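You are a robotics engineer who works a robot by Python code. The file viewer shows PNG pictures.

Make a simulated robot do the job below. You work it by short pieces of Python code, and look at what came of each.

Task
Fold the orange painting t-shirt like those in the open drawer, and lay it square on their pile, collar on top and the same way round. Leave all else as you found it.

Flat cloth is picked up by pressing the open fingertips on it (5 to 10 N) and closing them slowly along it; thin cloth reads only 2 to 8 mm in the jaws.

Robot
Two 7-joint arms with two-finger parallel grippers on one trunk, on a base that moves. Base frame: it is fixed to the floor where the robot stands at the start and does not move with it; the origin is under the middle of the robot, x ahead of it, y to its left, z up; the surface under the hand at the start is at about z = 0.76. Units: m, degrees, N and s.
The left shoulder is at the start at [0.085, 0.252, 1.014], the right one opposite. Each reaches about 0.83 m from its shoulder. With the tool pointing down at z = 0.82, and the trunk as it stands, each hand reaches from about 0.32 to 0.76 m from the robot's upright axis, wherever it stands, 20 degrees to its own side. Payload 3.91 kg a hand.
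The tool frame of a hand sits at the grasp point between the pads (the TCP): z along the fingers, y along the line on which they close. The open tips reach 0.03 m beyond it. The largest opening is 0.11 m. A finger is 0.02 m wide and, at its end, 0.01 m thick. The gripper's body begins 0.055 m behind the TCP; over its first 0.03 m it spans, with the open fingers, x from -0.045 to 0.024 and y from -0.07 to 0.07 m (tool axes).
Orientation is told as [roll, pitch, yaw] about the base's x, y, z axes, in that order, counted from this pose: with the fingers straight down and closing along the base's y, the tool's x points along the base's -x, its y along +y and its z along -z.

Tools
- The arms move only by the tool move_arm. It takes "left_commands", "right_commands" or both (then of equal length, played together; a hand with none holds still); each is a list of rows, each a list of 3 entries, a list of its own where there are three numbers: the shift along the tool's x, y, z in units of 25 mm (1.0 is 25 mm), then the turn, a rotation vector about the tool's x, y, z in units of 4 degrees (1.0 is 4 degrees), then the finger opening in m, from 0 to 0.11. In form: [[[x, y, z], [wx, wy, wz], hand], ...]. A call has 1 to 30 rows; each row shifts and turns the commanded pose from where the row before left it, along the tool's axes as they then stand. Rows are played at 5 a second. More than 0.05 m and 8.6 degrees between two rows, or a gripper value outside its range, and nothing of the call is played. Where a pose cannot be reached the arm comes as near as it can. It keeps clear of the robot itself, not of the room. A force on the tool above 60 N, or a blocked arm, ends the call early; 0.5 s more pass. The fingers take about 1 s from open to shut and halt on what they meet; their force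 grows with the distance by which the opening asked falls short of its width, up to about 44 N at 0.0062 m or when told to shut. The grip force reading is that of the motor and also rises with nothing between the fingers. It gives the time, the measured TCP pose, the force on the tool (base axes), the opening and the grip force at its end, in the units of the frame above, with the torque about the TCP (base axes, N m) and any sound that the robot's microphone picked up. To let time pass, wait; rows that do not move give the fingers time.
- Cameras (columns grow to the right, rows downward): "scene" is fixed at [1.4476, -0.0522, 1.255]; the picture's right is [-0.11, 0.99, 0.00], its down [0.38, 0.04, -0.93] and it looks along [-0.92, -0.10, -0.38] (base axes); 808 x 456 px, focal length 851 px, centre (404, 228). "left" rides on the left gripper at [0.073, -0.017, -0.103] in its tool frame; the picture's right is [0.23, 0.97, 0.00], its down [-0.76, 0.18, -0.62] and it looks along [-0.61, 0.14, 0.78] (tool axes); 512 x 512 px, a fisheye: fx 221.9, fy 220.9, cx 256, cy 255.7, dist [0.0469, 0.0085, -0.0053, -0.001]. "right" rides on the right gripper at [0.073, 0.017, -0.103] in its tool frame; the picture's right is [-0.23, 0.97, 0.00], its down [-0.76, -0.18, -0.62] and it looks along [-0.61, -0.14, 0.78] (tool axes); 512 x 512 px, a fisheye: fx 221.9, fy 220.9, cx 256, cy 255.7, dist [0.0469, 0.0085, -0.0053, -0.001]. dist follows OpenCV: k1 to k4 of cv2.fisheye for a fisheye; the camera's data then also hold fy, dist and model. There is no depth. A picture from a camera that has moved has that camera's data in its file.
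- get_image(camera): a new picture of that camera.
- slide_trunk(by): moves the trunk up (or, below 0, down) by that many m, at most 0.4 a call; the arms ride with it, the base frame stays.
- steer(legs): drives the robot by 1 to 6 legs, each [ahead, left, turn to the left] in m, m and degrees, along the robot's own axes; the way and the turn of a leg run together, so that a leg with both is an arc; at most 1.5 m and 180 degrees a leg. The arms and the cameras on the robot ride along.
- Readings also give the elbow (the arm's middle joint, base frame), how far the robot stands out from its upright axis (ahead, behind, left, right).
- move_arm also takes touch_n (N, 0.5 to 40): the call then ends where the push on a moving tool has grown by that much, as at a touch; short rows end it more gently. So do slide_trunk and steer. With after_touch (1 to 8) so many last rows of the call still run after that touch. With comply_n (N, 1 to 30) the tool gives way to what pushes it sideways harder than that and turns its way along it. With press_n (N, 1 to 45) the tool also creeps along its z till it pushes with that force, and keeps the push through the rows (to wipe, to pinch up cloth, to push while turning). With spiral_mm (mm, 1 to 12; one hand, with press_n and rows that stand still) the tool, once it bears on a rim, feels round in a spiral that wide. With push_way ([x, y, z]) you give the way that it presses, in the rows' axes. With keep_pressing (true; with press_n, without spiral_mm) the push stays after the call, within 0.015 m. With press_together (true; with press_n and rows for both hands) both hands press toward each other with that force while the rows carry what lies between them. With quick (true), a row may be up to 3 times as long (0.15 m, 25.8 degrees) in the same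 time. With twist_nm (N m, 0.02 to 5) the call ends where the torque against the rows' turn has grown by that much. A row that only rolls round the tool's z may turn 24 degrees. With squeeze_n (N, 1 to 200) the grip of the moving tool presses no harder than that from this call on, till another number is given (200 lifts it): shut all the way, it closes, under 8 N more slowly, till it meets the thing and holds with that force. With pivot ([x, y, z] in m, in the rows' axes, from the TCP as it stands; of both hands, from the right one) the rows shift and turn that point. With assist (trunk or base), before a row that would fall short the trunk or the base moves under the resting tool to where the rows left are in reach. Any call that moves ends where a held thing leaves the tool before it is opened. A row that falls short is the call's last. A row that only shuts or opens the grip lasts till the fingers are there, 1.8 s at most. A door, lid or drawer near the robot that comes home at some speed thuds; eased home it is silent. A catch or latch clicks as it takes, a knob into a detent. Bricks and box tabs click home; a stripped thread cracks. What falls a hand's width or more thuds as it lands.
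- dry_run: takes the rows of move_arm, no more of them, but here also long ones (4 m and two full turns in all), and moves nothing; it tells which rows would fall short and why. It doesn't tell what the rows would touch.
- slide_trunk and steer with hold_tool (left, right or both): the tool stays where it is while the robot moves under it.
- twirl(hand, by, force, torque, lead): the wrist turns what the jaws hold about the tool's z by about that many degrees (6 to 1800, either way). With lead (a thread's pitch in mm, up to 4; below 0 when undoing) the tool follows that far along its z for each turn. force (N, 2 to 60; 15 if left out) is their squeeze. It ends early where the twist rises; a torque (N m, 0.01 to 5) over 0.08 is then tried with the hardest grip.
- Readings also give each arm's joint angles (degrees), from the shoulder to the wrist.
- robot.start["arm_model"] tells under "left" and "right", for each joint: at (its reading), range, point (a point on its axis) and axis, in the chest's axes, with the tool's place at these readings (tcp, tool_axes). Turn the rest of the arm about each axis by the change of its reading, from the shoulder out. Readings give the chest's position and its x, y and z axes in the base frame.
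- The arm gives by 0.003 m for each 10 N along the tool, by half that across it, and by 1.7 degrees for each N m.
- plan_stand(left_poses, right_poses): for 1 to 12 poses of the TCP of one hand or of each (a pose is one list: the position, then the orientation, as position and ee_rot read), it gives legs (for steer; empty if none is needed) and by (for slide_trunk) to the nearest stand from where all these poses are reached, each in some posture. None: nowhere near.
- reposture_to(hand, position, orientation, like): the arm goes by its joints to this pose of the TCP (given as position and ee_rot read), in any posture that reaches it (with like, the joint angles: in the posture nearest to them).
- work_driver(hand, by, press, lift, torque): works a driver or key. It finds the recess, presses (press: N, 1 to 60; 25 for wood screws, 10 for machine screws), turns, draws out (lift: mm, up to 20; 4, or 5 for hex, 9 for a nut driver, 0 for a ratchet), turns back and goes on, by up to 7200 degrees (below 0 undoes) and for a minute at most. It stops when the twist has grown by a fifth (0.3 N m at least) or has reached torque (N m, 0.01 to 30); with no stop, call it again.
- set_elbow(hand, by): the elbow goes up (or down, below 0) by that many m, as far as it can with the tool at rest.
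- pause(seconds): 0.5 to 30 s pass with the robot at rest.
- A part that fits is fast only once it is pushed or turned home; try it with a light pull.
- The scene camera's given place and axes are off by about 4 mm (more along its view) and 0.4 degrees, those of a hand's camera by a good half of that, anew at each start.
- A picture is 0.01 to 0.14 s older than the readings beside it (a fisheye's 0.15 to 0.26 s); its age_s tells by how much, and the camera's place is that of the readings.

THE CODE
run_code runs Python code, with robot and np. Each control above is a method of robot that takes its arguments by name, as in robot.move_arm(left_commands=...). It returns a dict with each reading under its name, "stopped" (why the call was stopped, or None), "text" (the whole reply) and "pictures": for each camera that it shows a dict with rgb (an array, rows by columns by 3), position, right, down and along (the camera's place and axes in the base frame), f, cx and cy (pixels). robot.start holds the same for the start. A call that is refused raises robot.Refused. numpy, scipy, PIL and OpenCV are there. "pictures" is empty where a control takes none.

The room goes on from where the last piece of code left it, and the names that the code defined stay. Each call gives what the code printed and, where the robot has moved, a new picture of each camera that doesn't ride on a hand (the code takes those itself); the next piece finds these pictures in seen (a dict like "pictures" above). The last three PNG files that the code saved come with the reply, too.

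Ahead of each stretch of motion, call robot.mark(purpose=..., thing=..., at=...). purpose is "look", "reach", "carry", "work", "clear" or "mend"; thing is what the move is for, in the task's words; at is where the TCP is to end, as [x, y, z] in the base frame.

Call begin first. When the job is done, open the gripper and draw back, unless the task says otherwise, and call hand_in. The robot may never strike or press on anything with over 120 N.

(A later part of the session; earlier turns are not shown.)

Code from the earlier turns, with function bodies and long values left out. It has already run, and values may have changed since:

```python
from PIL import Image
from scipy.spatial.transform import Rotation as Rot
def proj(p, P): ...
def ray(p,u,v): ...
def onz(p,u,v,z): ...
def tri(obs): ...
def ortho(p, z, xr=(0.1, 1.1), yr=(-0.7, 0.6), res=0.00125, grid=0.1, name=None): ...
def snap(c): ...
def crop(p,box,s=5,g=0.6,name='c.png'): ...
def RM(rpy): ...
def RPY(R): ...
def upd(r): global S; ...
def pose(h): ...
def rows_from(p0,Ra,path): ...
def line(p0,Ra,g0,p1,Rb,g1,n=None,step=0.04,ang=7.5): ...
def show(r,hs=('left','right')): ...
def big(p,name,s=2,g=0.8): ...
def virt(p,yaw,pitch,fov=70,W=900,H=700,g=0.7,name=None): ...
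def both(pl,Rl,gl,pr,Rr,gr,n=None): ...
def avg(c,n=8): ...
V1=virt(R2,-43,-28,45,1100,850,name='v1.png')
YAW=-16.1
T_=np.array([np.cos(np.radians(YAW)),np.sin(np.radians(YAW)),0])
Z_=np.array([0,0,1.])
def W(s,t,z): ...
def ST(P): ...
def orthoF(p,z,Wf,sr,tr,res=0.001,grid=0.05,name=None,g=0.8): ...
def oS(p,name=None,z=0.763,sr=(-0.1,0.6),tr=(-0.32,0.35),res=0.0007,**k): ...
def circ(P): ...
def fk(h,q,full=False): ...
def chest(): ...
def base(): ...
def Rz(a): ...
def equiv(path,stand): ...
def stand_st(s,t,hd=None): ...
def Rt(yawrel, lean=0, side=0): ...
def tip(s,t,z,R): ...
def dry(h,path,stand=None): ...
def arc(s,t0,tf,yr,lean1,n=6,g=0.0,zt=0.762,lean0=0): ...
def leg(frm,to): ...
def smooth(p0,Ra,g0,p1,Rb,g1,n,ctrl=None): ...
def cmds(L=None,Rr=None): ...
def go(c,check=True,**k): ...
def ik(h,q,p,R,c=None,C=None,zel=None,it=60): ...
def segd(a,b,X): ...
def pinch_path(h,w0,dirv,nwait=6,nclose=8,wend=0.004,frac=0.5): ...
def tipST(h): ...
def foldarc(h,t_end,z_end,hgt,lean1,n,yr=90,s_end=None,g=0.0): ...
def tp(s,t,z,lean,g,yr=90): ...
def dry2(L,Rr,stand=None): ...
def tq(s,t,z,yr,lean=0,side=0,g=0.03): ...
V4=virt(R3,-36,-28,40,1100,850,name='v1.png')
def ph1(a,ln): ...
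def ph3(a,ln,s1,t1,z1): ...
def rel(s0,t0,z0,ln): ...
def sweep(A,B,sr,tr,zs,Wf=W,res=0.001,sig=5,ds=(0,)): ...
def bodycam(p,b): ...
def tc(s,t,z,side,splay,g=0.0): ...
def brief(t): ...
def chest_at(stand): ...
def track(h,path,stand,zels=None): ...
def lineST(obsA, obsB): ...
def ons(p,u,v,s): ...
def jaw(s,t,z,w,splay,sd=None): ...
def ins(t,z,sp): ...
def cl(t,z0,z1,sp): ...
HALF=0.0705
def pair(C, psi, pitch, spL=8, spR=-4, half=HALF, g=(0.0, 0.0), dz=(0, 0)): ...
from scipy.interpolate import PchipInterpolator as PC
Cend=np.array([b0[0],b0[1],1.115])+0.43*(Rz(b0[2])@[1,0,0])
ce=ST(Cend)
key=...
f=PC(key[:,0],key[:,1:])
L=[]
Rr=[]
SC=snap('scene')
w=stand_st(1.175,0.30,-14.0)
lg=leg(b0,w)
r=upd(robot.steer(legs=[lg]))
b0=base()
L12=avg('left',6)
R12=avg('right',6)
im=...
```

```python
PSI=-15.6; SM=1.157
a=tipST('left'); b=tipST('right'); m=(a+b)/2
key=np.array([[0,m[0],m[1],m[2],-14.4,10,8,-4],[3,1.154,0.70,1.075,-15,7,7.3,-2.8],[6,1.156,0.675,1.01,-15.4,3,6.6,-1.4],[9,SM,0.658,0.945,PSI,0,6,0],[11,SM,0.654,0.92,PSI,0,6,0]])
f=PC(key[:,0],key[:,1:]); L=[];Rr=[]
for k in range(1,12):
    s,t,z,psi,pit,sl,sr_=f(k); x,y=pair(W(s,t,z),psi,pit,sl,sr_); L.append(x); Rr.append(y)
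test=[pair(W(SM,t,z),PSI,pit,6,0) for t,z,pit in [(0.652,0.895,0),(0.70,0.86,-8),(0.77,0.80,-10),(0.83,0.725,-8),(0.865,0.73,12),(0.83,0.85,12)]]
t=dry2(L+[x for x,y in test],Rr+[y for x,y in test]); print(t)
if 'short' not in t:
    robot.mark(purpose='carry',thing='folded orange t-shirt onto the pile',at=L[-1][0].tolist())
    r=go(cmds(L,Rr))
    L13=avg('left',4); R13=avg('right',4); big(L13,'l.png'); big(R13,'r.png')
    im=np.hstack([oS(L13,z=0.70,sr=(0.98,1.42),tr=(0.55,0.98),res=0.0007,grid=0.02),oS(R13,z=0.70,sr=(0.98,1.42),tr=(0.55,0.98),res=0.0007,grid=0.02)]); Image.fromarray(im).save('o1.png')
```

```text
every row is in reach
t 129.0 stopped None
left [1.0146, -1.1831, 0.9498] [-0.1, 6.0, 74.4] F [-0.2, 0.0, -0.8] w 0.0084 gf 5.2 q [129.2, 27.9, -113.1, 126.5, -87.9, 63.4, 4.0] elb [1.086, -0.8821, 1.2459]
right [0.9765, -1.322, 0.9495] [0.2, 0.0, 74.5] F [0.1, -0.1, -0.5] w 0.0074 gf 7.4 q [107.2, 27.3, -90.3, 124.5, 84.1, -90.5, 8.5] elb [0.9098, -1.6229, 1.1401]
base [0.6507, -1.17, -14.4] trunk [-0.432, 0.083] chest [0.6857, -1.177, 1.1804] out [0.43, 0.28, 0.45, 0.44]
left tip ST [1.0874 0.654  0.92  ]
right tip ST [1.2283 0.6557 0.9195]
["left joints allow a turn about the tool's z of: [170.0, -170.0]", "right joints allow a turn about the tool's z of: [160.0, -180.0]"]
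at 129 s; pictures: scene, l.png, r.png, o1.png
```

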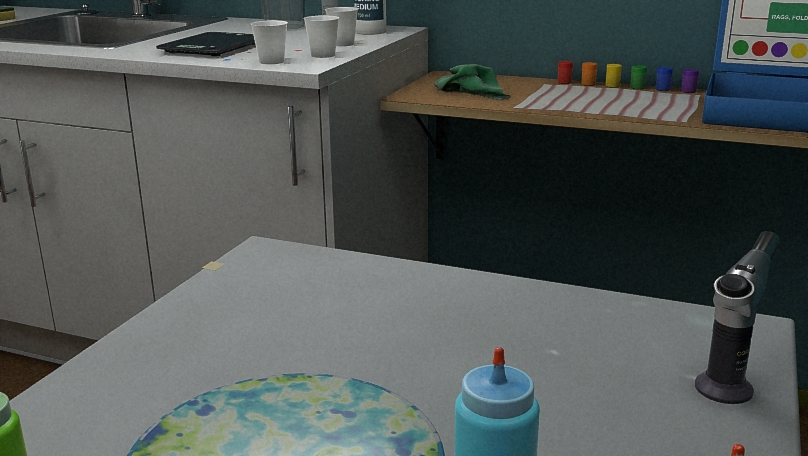

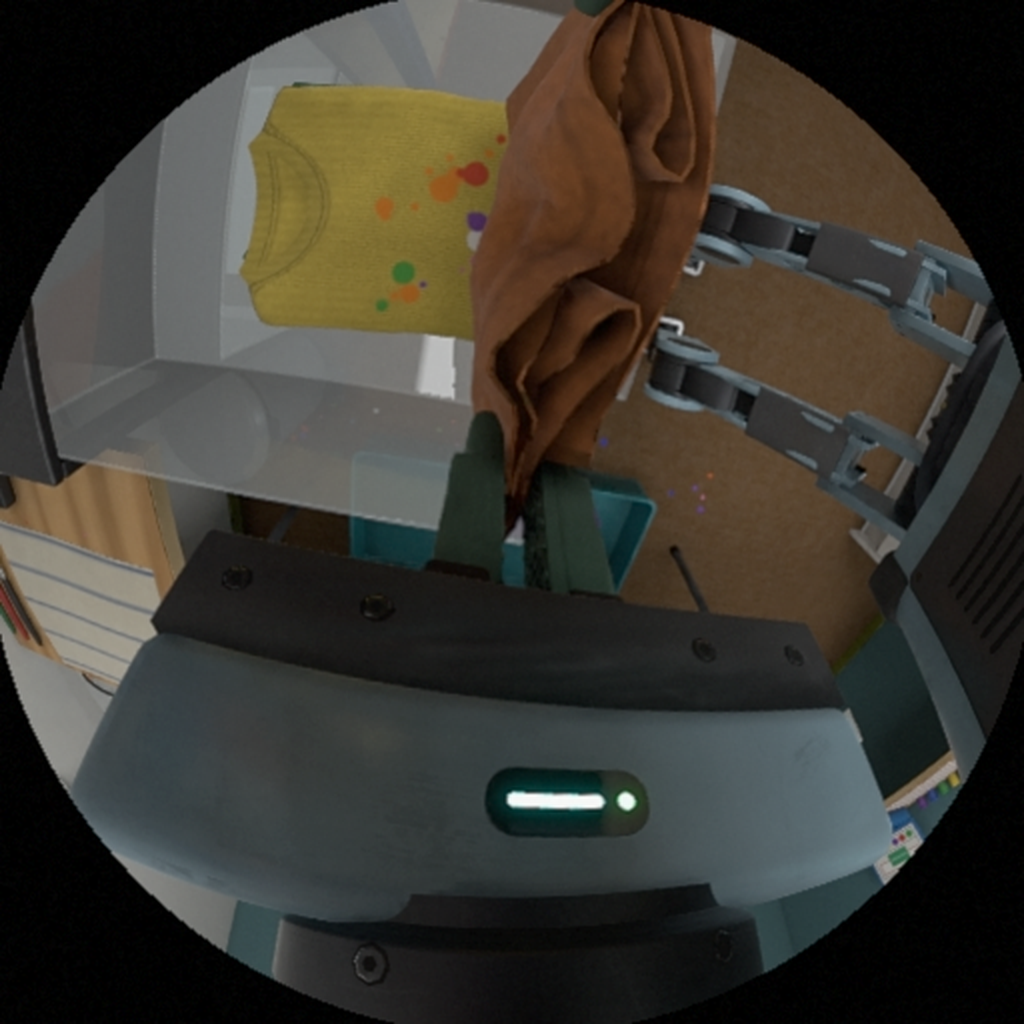

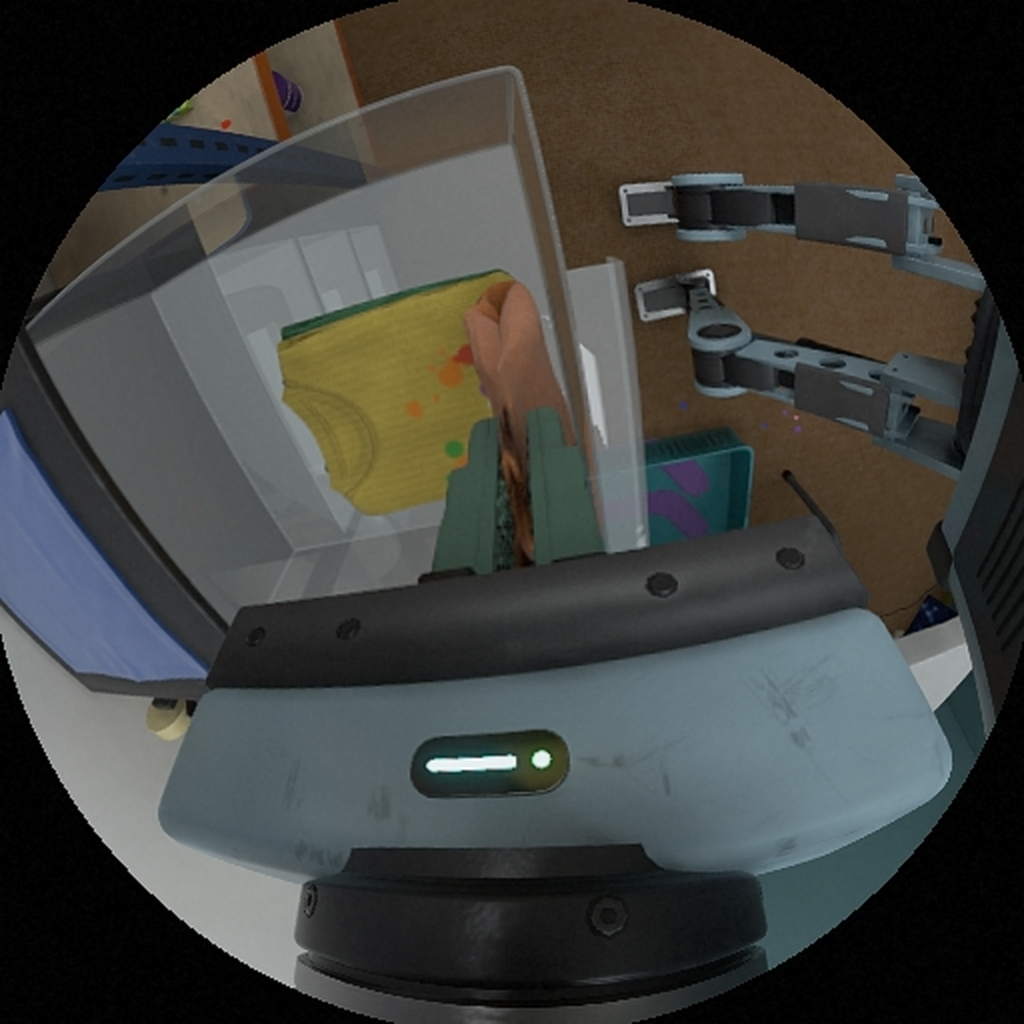

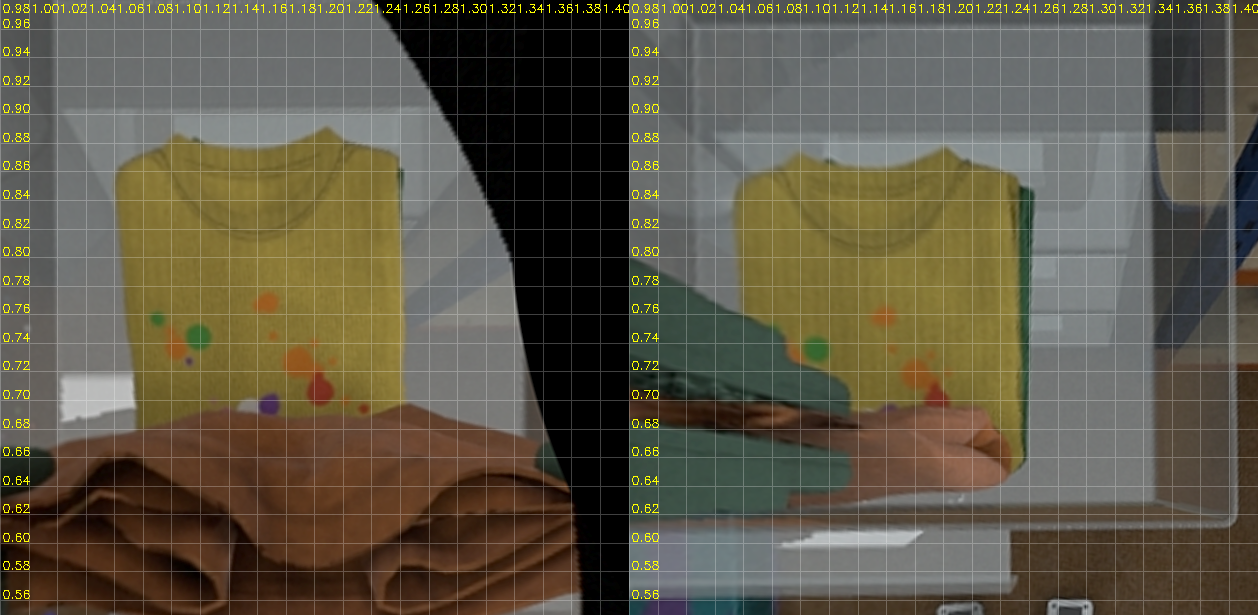

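```python
for nm,o in {'red R':[(R12,595,259),(R13,465,354)],'orange R':[(R12,582,271),(R13,451,374)],'orange LR':[(L13,444,188),(R13,451,374)],'orange2 LR':[(L13,385,208),(R13,415,409)],'green LR':[(L13,403,272),(R13,455,449)],
             'neckR L':[(L12,455,199),(L13,249,146)],'neckR R':[(R12,447,266),(R13,281,398)],'neckR LR':[(L13,249,146),(R13,281,398)],'backR R':[(R12,453,233),(R13,280,343)],
             'fold corner':[(L13,507,103),(R13,467,315)],'rim FR':[(R12,672,87),(R13,519,68)],'floor FR':[(R12,643,117),(R13,511,144)],'cart FL':[(L12,321,388),(L13,52,484)]}.items():
    X,e=tri([(p,u/2,v/2) for p,u,v in o]); print(nm,ST(X).round(3),e)
for z in (0.72,0.735): print(z,[ST(onz(R13,u/2,v/2,z)).round(3) for u,v in [(467,315),(490,287),(515,281),(535,305)]])
print('cart edge',[ST(onz(R13,u/2,v/2,0.888)).round(3) for u,v in [(25,340),(215,625)]],[ST(onz(L13,u/2,v/2,0.888)).round(3) for u,v in [(20,320),(50,480)]])
print('right rim',[ST(onz(R13,u/2,v/2,0.876)).round(3) for u,v in [(400,95),(250,160),(100,260)]],'left rim',[ST(onz(L13,u/2,v/2,0.876)).round(3) for u,v in [(70,460),(250,497),(430,527)]])
crop(R13,(200,120,310,230),8,0.7,'c1.png')
```

```text
red R [1.188 0.704 0.678] [0.0011 0.0011]
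orange R [1.175 0.721 0.681] [0.0002 0.0002]
orange LR [1.186 0.719 0.712] [0.0048 0.0048]
orange2 LR [1.164 0.757 0.715] [0.0052 0.0052]
green LR [1.119 0.735 0.716] [0.0052 0.0052]
neckR L [1.208 0.889 0.702] [0.0008 0.0008]
neckR R [1.207 0.878 0.7  ] [0.0043 0.0043]
neckR LR [1.205 0.878 0.709] [0.0059 0.0059]
backR R [1.247 0.87  0.673] [0.0002 0.0002]
fold corner [1.241 0.687 0.764] [0.0051 0.0051]
rim FR [1.358 0.624 0.847] [0.0013 0.0013]
floor FR [1.35  0.629 0.668] [0.001 0.001]
cart FL [0.997 0.923 0.889] [0.0001 0.0001]
0.72 [array([1.231, 0.688, 0.72 ]), array([1.248, 0.666, 0.72 ]), array([1.248, 0.648, 0.72 ]), array([1.228, 0.637, 0.72 ])]
0.735 [array([1.234, 0.686, 0.735]), array([1.25 , 0.665, 0.735]), array([1.251, 0.647, 0.735]), array([1.231, 0.637, 0.735])]
cart edge [array([1.341, 0.891, 0.888]), array([1.116, 0.902, 0.888])] [array([1.099, 0.924, 0.888]), array([0.998, 0.926, 0.888])]
right rim [array([1.352, 0.667, 0.876]), array([1.351, 0.729, 0.876]), array([1.35 , 0.822, 0.876])] left rim [array([1.008, 0.915, 0.876]), array([1.01 , 0.777, 0.876]), array([1.013, 0.679, 0.876])]
at 129 s; pictures: c1.png
```

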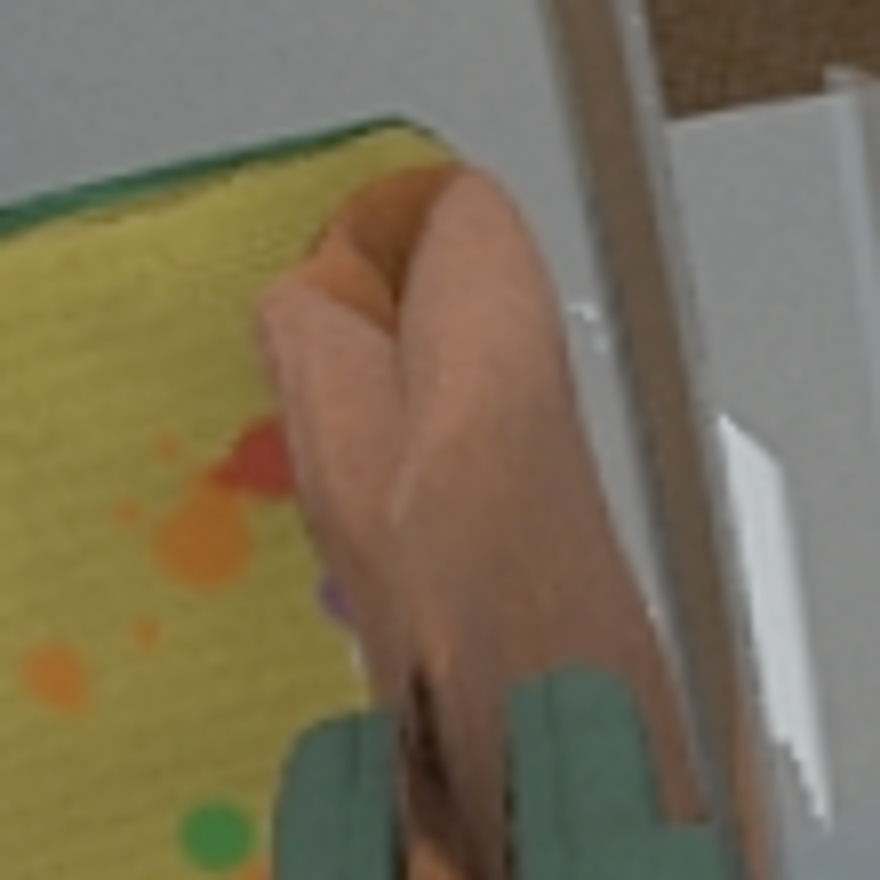

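```python
PSI=-13.7
PP=[(1.159,0.649,0.912,0,-14.6),(1.161,0.646,0.902,0,PSI),(1.161,0.648,0.892,-1,PSI),(1.161,0.660,0.887,-4,PSI),(1.160,0.676,0.882,-7,PSI),(1.159,0.694,0.875,-10,PSI),(1.158,0.712,0.866,-12,PSI),(1.157,0.730,0.855,-12,PSI),(1.156,0.747,0.842,-12,PSI),(1.155,0.763,0.827,-10,PSI),(1.155,0.777,0.811,-8,PSI)]
X=[pair(W(s,t,z),psi,pit,6,0) for s,t,z,pit,psi in PP]
robot.mark(purpose='carry',thing='folded orange t-shirt onto the pile',at=pair(W(1.153,0.822,0.732),PSI,0,6,0)[0][0].tolist())
r=go(cmds([x for x,y in X],[y for x,y in X]))
if r:
    L14=avg('left',4); R14=avg('right',4); big(L14,'l.png'); big(R14,'r.png')
    im=np.hstack([oS(L14,z=0.71,sr=(0.98,1.42),tr=(0.55,0.98),res=0.0007,grid=0.02),oS(R14,z=0.71,sr=(0.98,1.42),tr=(0.55,0.98),res=0.0007,grid=0.02)]); Image.fromarray(im).save('o1.png')
```

```text
t 131.8 stopped None
left [1.134, -1.2141, 0.8396] [8.0, 5.9, 77.0] F [-0.3, 0.2, -0.6] w 0.0084 gf 4.4 q [112.5, 20.3, -114.5, 88.6, -79.3, 63.0, -25.5] elb [1.099, -0.929, 1.155]
right [1.1004, -1.3554, 0.841] [8.0, -0.1, 76.2] F [-0.3, 0.0, -0.3] w 0.0074 gf 7.2 q [98.7, 20.3, -94.2, 86.2, 84.4, -83.1, -23.9] elb [0.923, -1.587, 1.0891]
base [0.6507, -1.17, -14.4] trunk [-0.432, 0.083] chest [0.6856, -1.1772, 1.1795] out [0.56, 0.28, 0.42, 0.41]
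left tip ST [1.0842 0.7732 0.81  ]
right tip ST [1.2261 0.78   0.8113]
["left joints allow a turn about the tool's z of: [140.0, -210.0]", "right joints allow a turn about the tool's z of: [210.0, -140.0]"]
at 132 s; pictures: scene, l.png, r.png, o1.png
```

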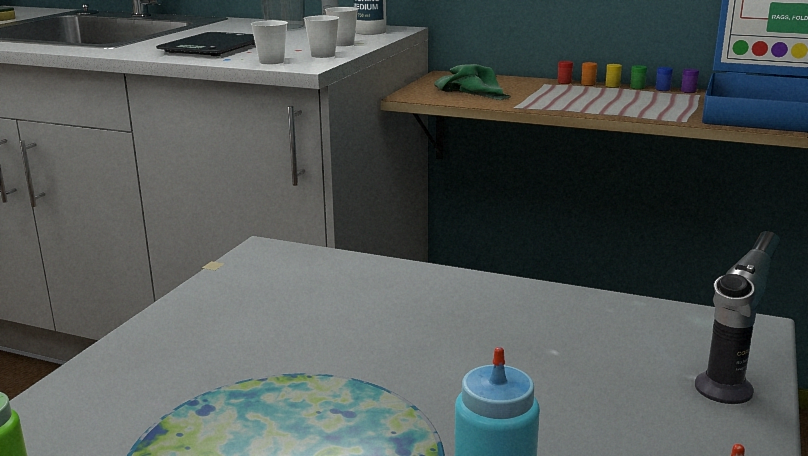

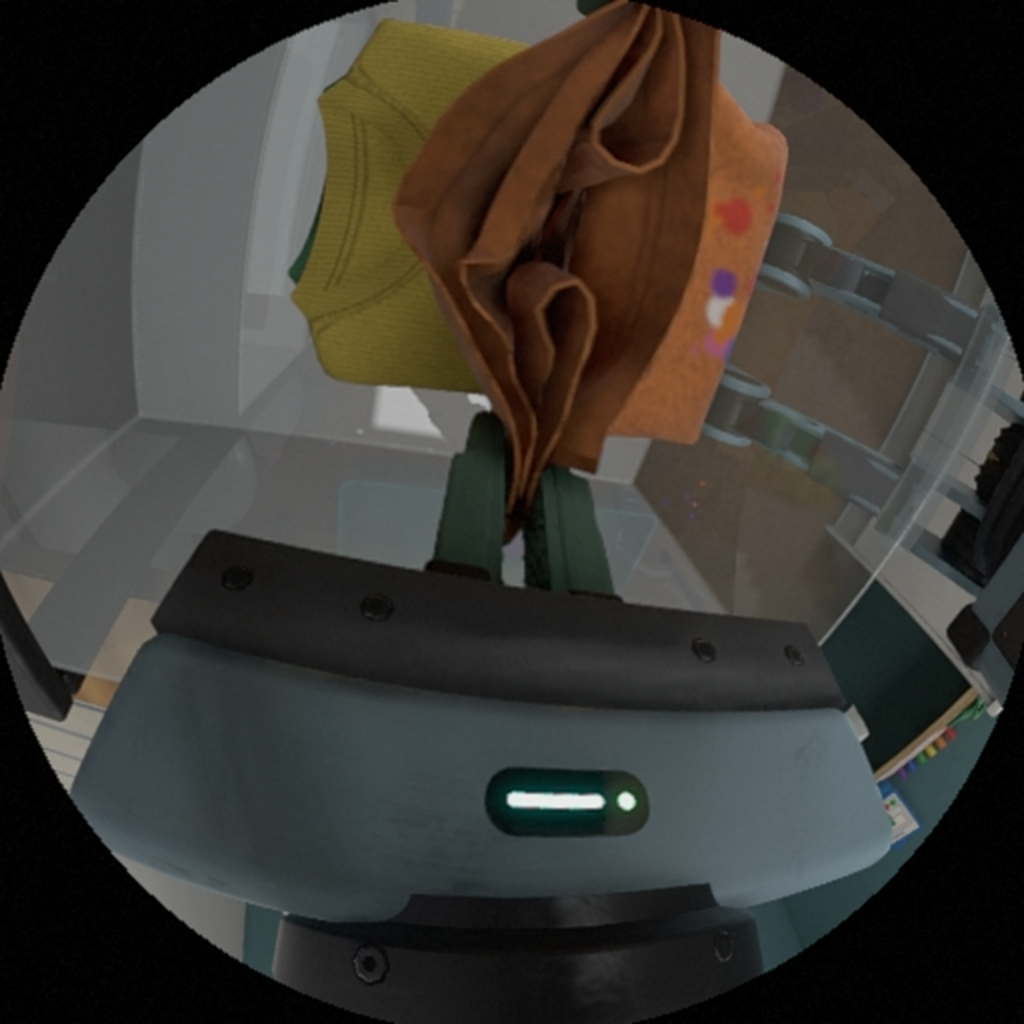

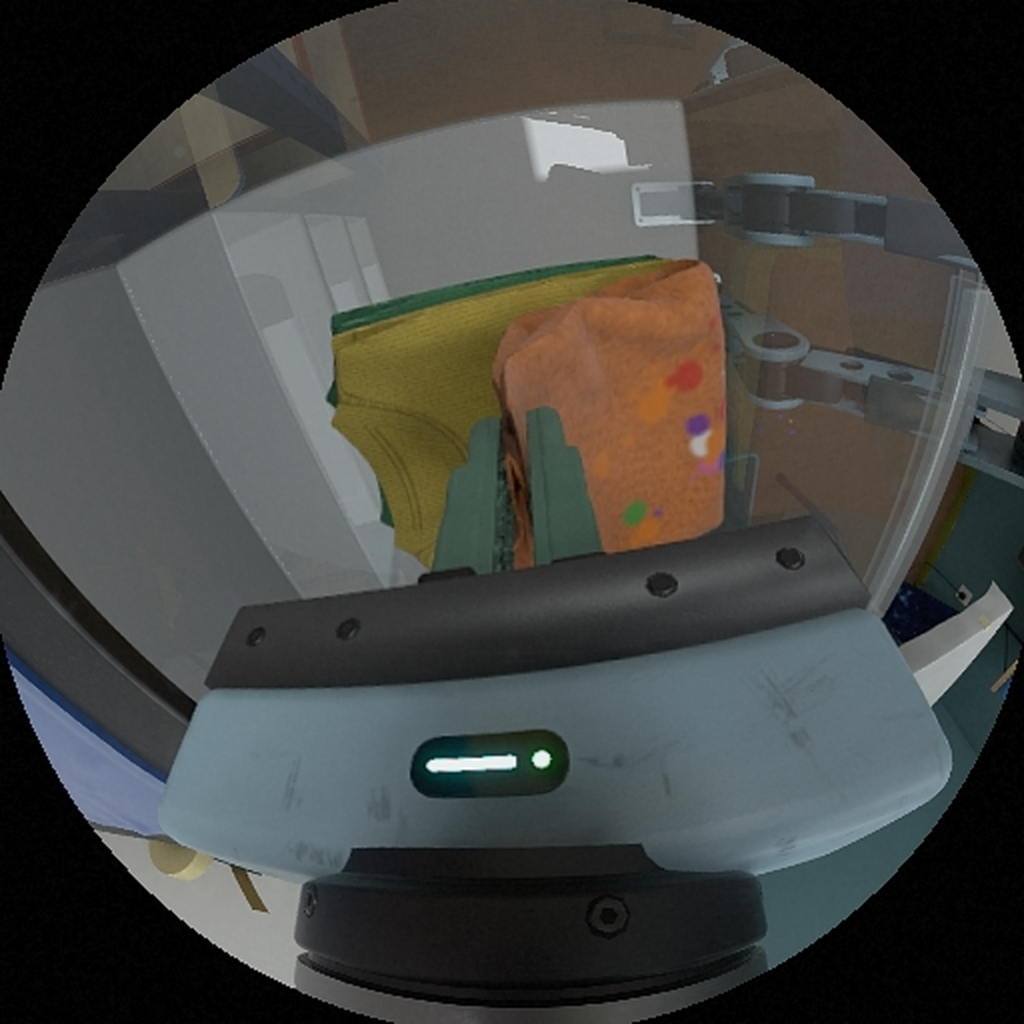

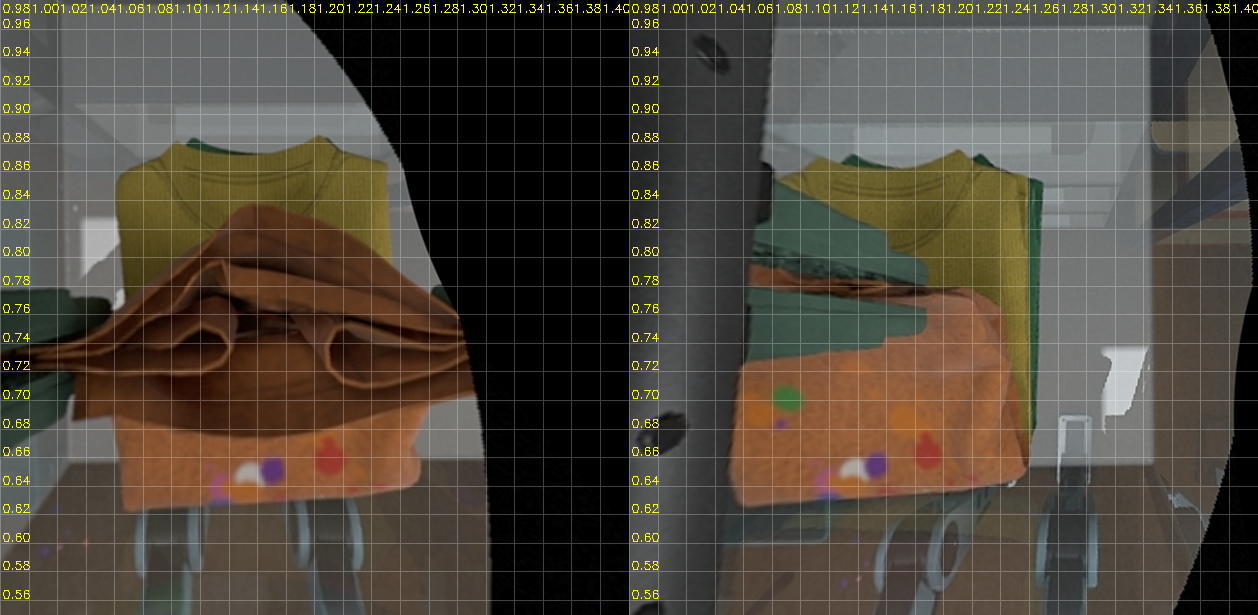

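```python
def lineTZ(obs):
    A=[];b=[]
    for p,u,v in obs:
        d=ray(p,u/2,v/2); c=ST(p['position']); dt,dz=d@T_,d[2]; n=np.array([dz,-dt])/np.hypot(dt,dz); A.append(n); b.append(n@[c[1],c[2]])
    return np.linalg.lstsq(np.array(A),np.array(b),rcond=None)[0].round(4)
crop(R14,(0,230,130,430),6,0.5,'c1.png'); crop(L14,(0,260,90,400),7,0.5,'c2.png')
print('cams',ST(L14['position']).round(3),ST(R14['position']).round(3))
print('cart FL',ST(tri([(L12,321/2,388/2),(L13,26,242),(L14,62/2,720/2)])[0]))
print('edge R',lineTZ([(R12,350,330),(R12,400,450),(R14,60,600),(R14,150,705)]))
for z in (0.875,0.888): print(z,[ST(onz(R14,u/2,v/2,z)).round(3) for u,v in [(10,510),(100,635),(60,600),(150,705)]])
```

```text
cams [1.142 0.812 0.947] [1.298 0.784 0.945]
cart FL [0.99569763 0.92333554 0.8876    ]
edge R [0.9305 0.8697]
0.875 [array([1.281, 0.904, 0.875]), array([1.235, 0.912, 0.875]), array([1.251, 0.914, 0.875]), array([1.197, 0.926, 0.875])]
0.888 [array([1.284, 0.881, 0.888]), array([1.247, 0.888, 0.888]), array([1.26 , 0.89 , 0.888]), array([1.216, 0.899, 0.888])]
at 132 s; pictures: c1.png, c2.png
```

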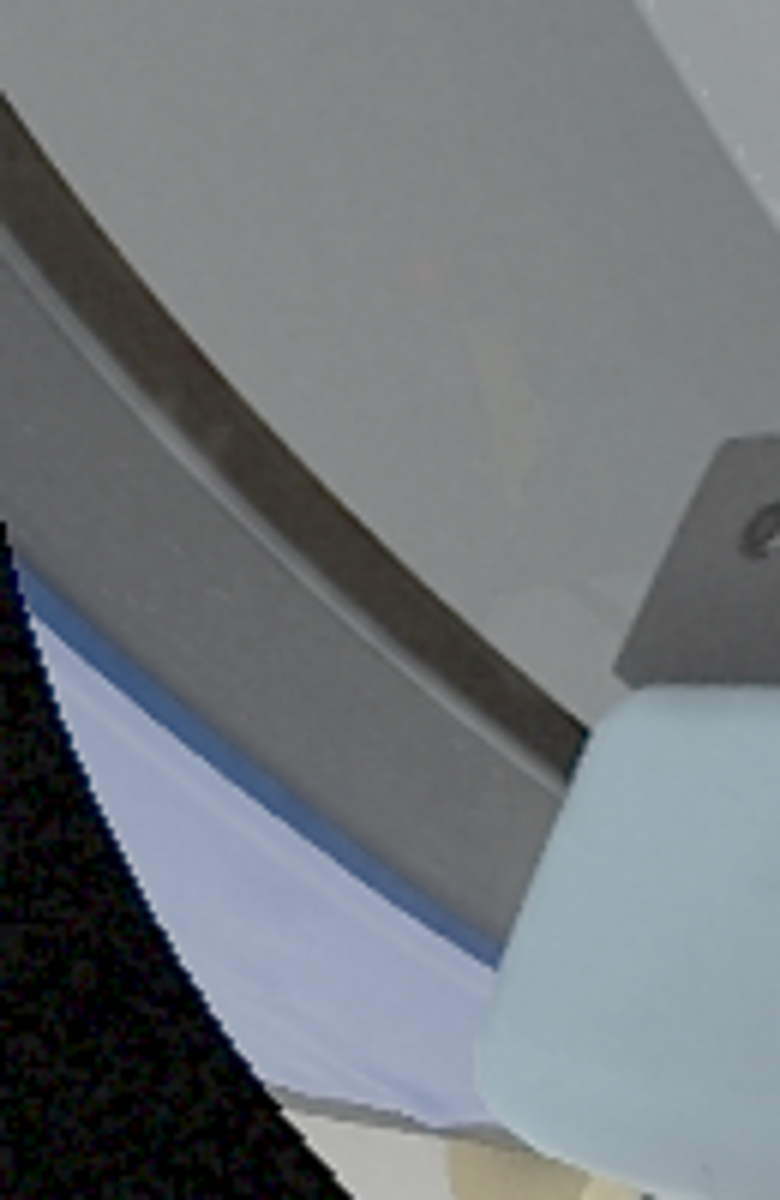

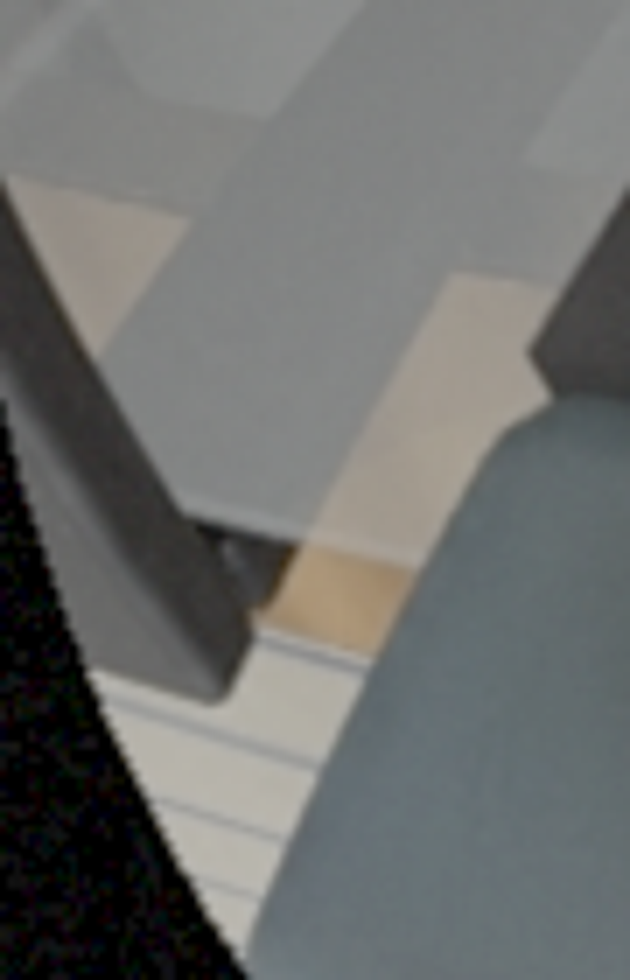

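```python
PP=[(0.788,0.796,-6,0.0712),(0.798,0.781,-4.5,0.072),(0.807,0.767,-3,0.0727),(0.815,0.754,-2,0.0733),(0.821,0.744,-1,0.0735),(0.825,0.736,-1,0.0735)]
X=[pair(W(1.155,t,z),PSI,pit,6-0.3*i,0,half=h,dz=(0.002,-0.002)) for i,(t,z,pit,h) in enumerate(PP)]
r=go(cmds([x for x,y in X],[y for x,y in X]),touch_n=6)
if r:
    L15=avg('left',4); R15=avg('right',4); big(L15,'l.png',g=0.7); big(R15,'r.png')
    im=np.hstack([oS(L15,z=0.72,sr=(0.98,1.42),tr=(0.55,0.98),res=0.0007,grid=0.02),oS(R15,z=0.715,sr=(0.98,1.42),tr=(0.55,0.98),res=0.0007,grid=0.02)]); Image.fromarray(im).save('o1.png')
```

```text
t 136.2 stopped None
left [1.1775, -1.2253, 0.7681] [1.3, 4.8, 76.6] F [-0.3, 0.2, -0.1] w 0.0084 gf 4.7 q [106.1, 14.3, -118.2, 75.1, -85.4, 55.6, -29.2] elb [1.0939, -0.961, 1.1138]
right [1.1427, -1.37, 0.765] [0.8, 0.3, 76.4] F [-0.3, 0.2, -0.2] w 0.0076 gf 7.4 q [93.0, 15.9, -96.7, 73.2, 74.6, -73.7, -29.9] elb [0.924, -1.562, 1.0529]
base [0.6507, -1.17, -14.4] trunk [-0.432, 0.083] chest [0.6865, -1.1773, 1.1781] out [0.58, 0.28, 0.39, 0.39]
left tip ST [1.0822 0.8216 0.7382]
right tip ST [1.2285 0.8284 0.735 ]
["left joints allow a turn about the tool's z of: [140.0, -200.0]", "right joints allow a turn about the tool's z of: [210.0, -140.0]"]
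at 136 s; pictures: scene, l.png, r.png, o1.png
```

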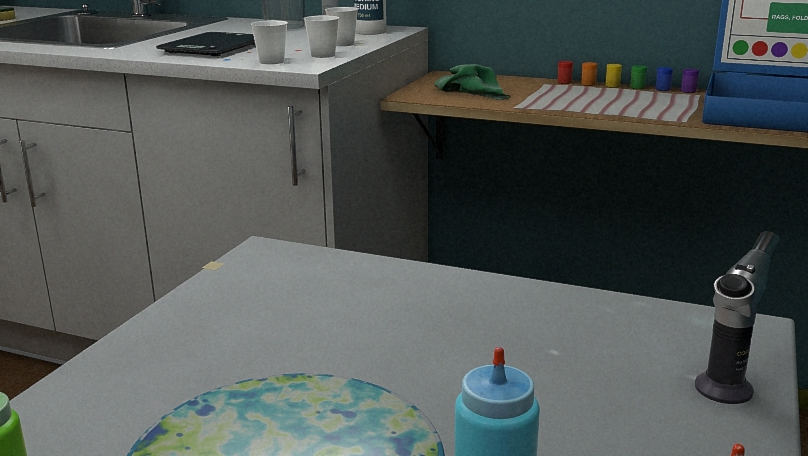

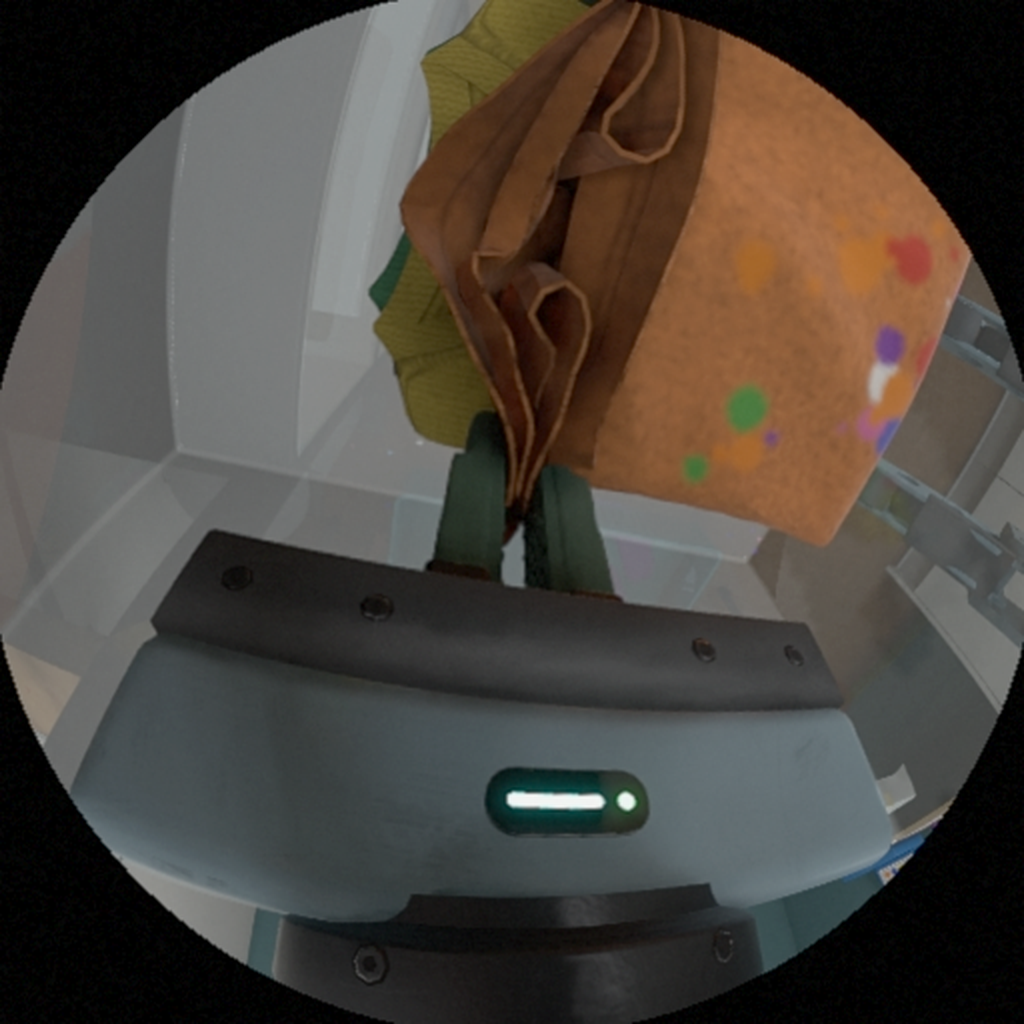

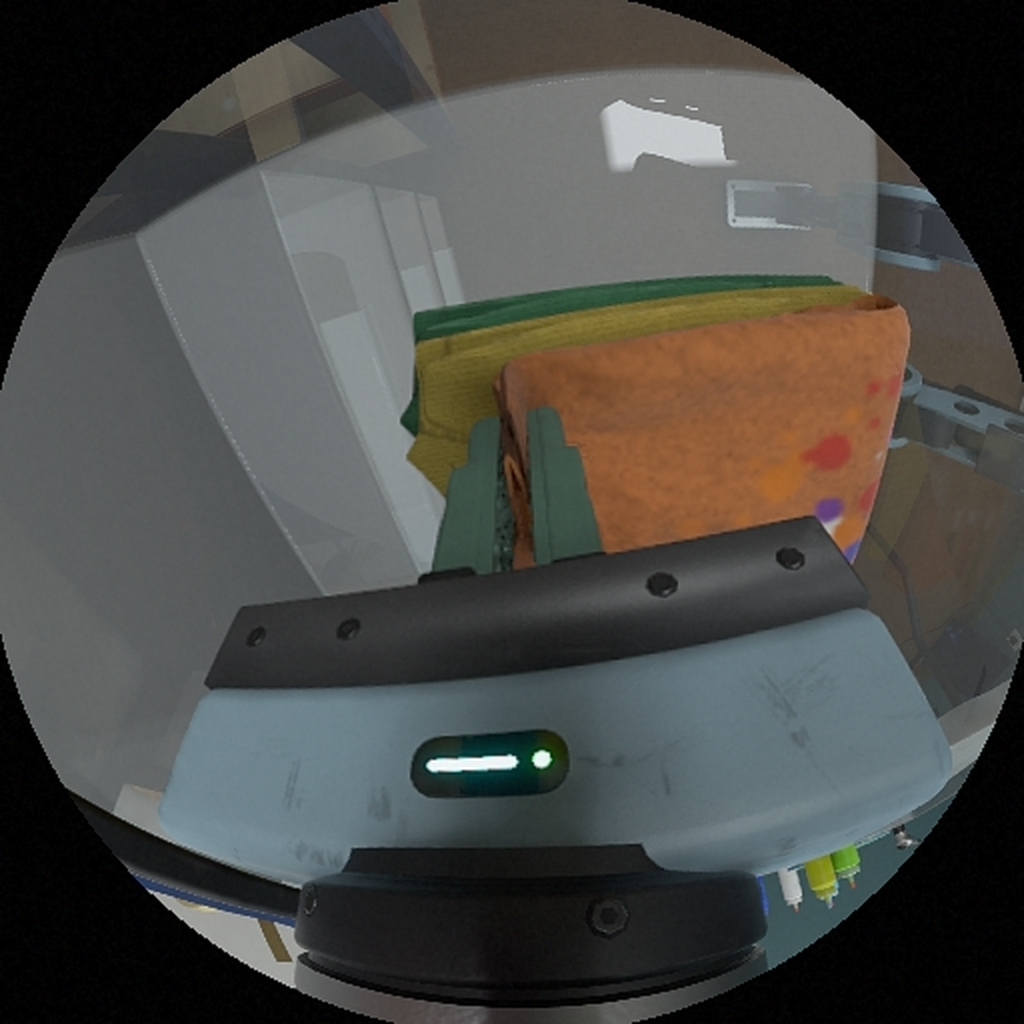

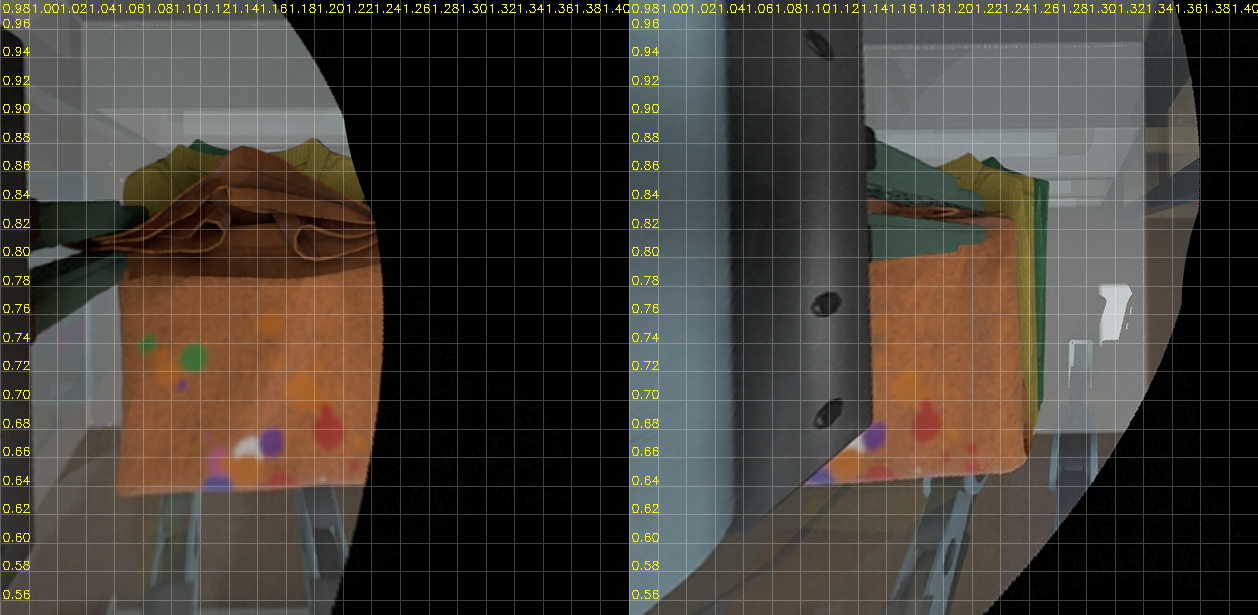

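```python
PP=[(0.828,0.738,1,0.016),(0.833,0.741,4,0.024),(0.841,0.745,9,0.026),(0.851,0.747,14,0.026),(0.862,0.747,19,0.026),(0.872,0.746,23,0.026),(0.879,0.748,26,0.026),(0.877,0.762,27,0.026),(0.866,0.786,27,0.028),(0.848,0.818,24,0.03),(0.826,0.85,20,0.03),(0.805,0.875,16,0.03)]
X=[pair(W(1.155,t,z),PSI,pit,4.5,0,half=0.0735,g=(g,g),dz=(0.002,-0.002)) for t,z,pit,g in PP]
for p_,R_,g in [y for x,y in X]:
    c=[ST(p_+R_@np.array([0,yy,zz])) for yy in (-0.07,0.07) for zz in (-0.055,-0.105)]; c=sorted(c,key=lambda v:-v[1])[:2]; print([(round(v[1],3),round(v[2],3)) for v in c],end=' ')
robot.mark(purpose='clear',thing='folded orange t-shirt on the pile',at=X[-1][0][0].tolist())
r=go(cmds([x for x,y in X],[y for x,y in X]))
if r:
    L16=avg('left',5); R16=avg('right',5); big(L16,'l.png',g=0.7); big(R16,'r.png')
    im=np.hstack([oS(L16,z=0.72,sr=(0.98,1.42),tr=(0.55,0.98),res=0.0007,grid=0.02),oS(R16,z=0.715,sr=(0.98,1.42),tr=(0.55,0.98),res=0.0007,grid=0.02)]); Image.fromarray(im).save('o1.png')
```

```text
[(np.float64(0.9), np.float64(0.822)), (np.float64(0.899), np.float64(0.872))] [(np.float64(0.9), np.float64(0.829)), (np.float64(0.896), np.float64(0.879))] [(np.float64(0.9), np.float64(0.838)), (np.float64(0.892), np.float64(0.887))] [(np.float64(0.901), np.float64(0.844)), (np.float64(0.889), np.float64(0.893))] [(np.float64(0.904), np.float64(0.848)), (np.float64(0.887), np.float64(0.895))] [(np.float64(0.906), np.float64(0.85)), (np.float64(0.887), np.float64(0.896))] [(np.float64(0.908), np.float64(0.853)), (np.float64(0.886), np.float64(0.898))] [(np.float64(0.904), np.float64(0.868)), (np.float64(0.881), np.float64(0.912))] [(np.float64(0.893), np.float64(0.892)), (np.float64(0.87), np.float64(0.936))] [(np.float64(0.88), np.float64(0.922)), (np.float64(0.86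), np.float64(0.968))] [(np.float64(0.866), np.float64(0.952)), (np.float64(0.849), np.float64(0.999))] [(np.float64(0.852), np.float64(0.974)), (np.float64(0.838), np.float64(1.022))] t 139.4 stopped None
left [1.1501, -1.2171, 0.9064] [-16.2, 4.0, 74.8] F [-0.2, 0.2, -0.2] w 0.0301 gf 0.0 q [126.2, 22.1, -120.3, 106.9, -103.3, 56.9, -0.9] elb [1.094, -0.916, 1.228]
right [1.1147, -1.3626, 0.9019] [-16.0, -0.3, 76.2] F [0.3, -0.3, 0.3] w 0.0305 gf 0.0 q [105.5, 26.0, -95.8, 105.3, 64.9, -80.3, -7.7] elb [0.9132, -1.617, 1.1263]
base [0.6507, -1.17, -14.4] trunk [-0.432, 0.083] chest [0.686, -1.1774, 1.1793] out [0.54, 0.28, 0.42, 0.43]
left tip ST [1.0812 0.8019 0.8777]
right tip ST [1.2285 0.8081 0.8731]
["left joints allow a turn about the tool's z of: [170.0, -180.0]", "right joints allow a turn about the tool's z of: [210.0, -170.0]"]
at 139 s; pictures: scene, l.png, r.png, o1.png
```

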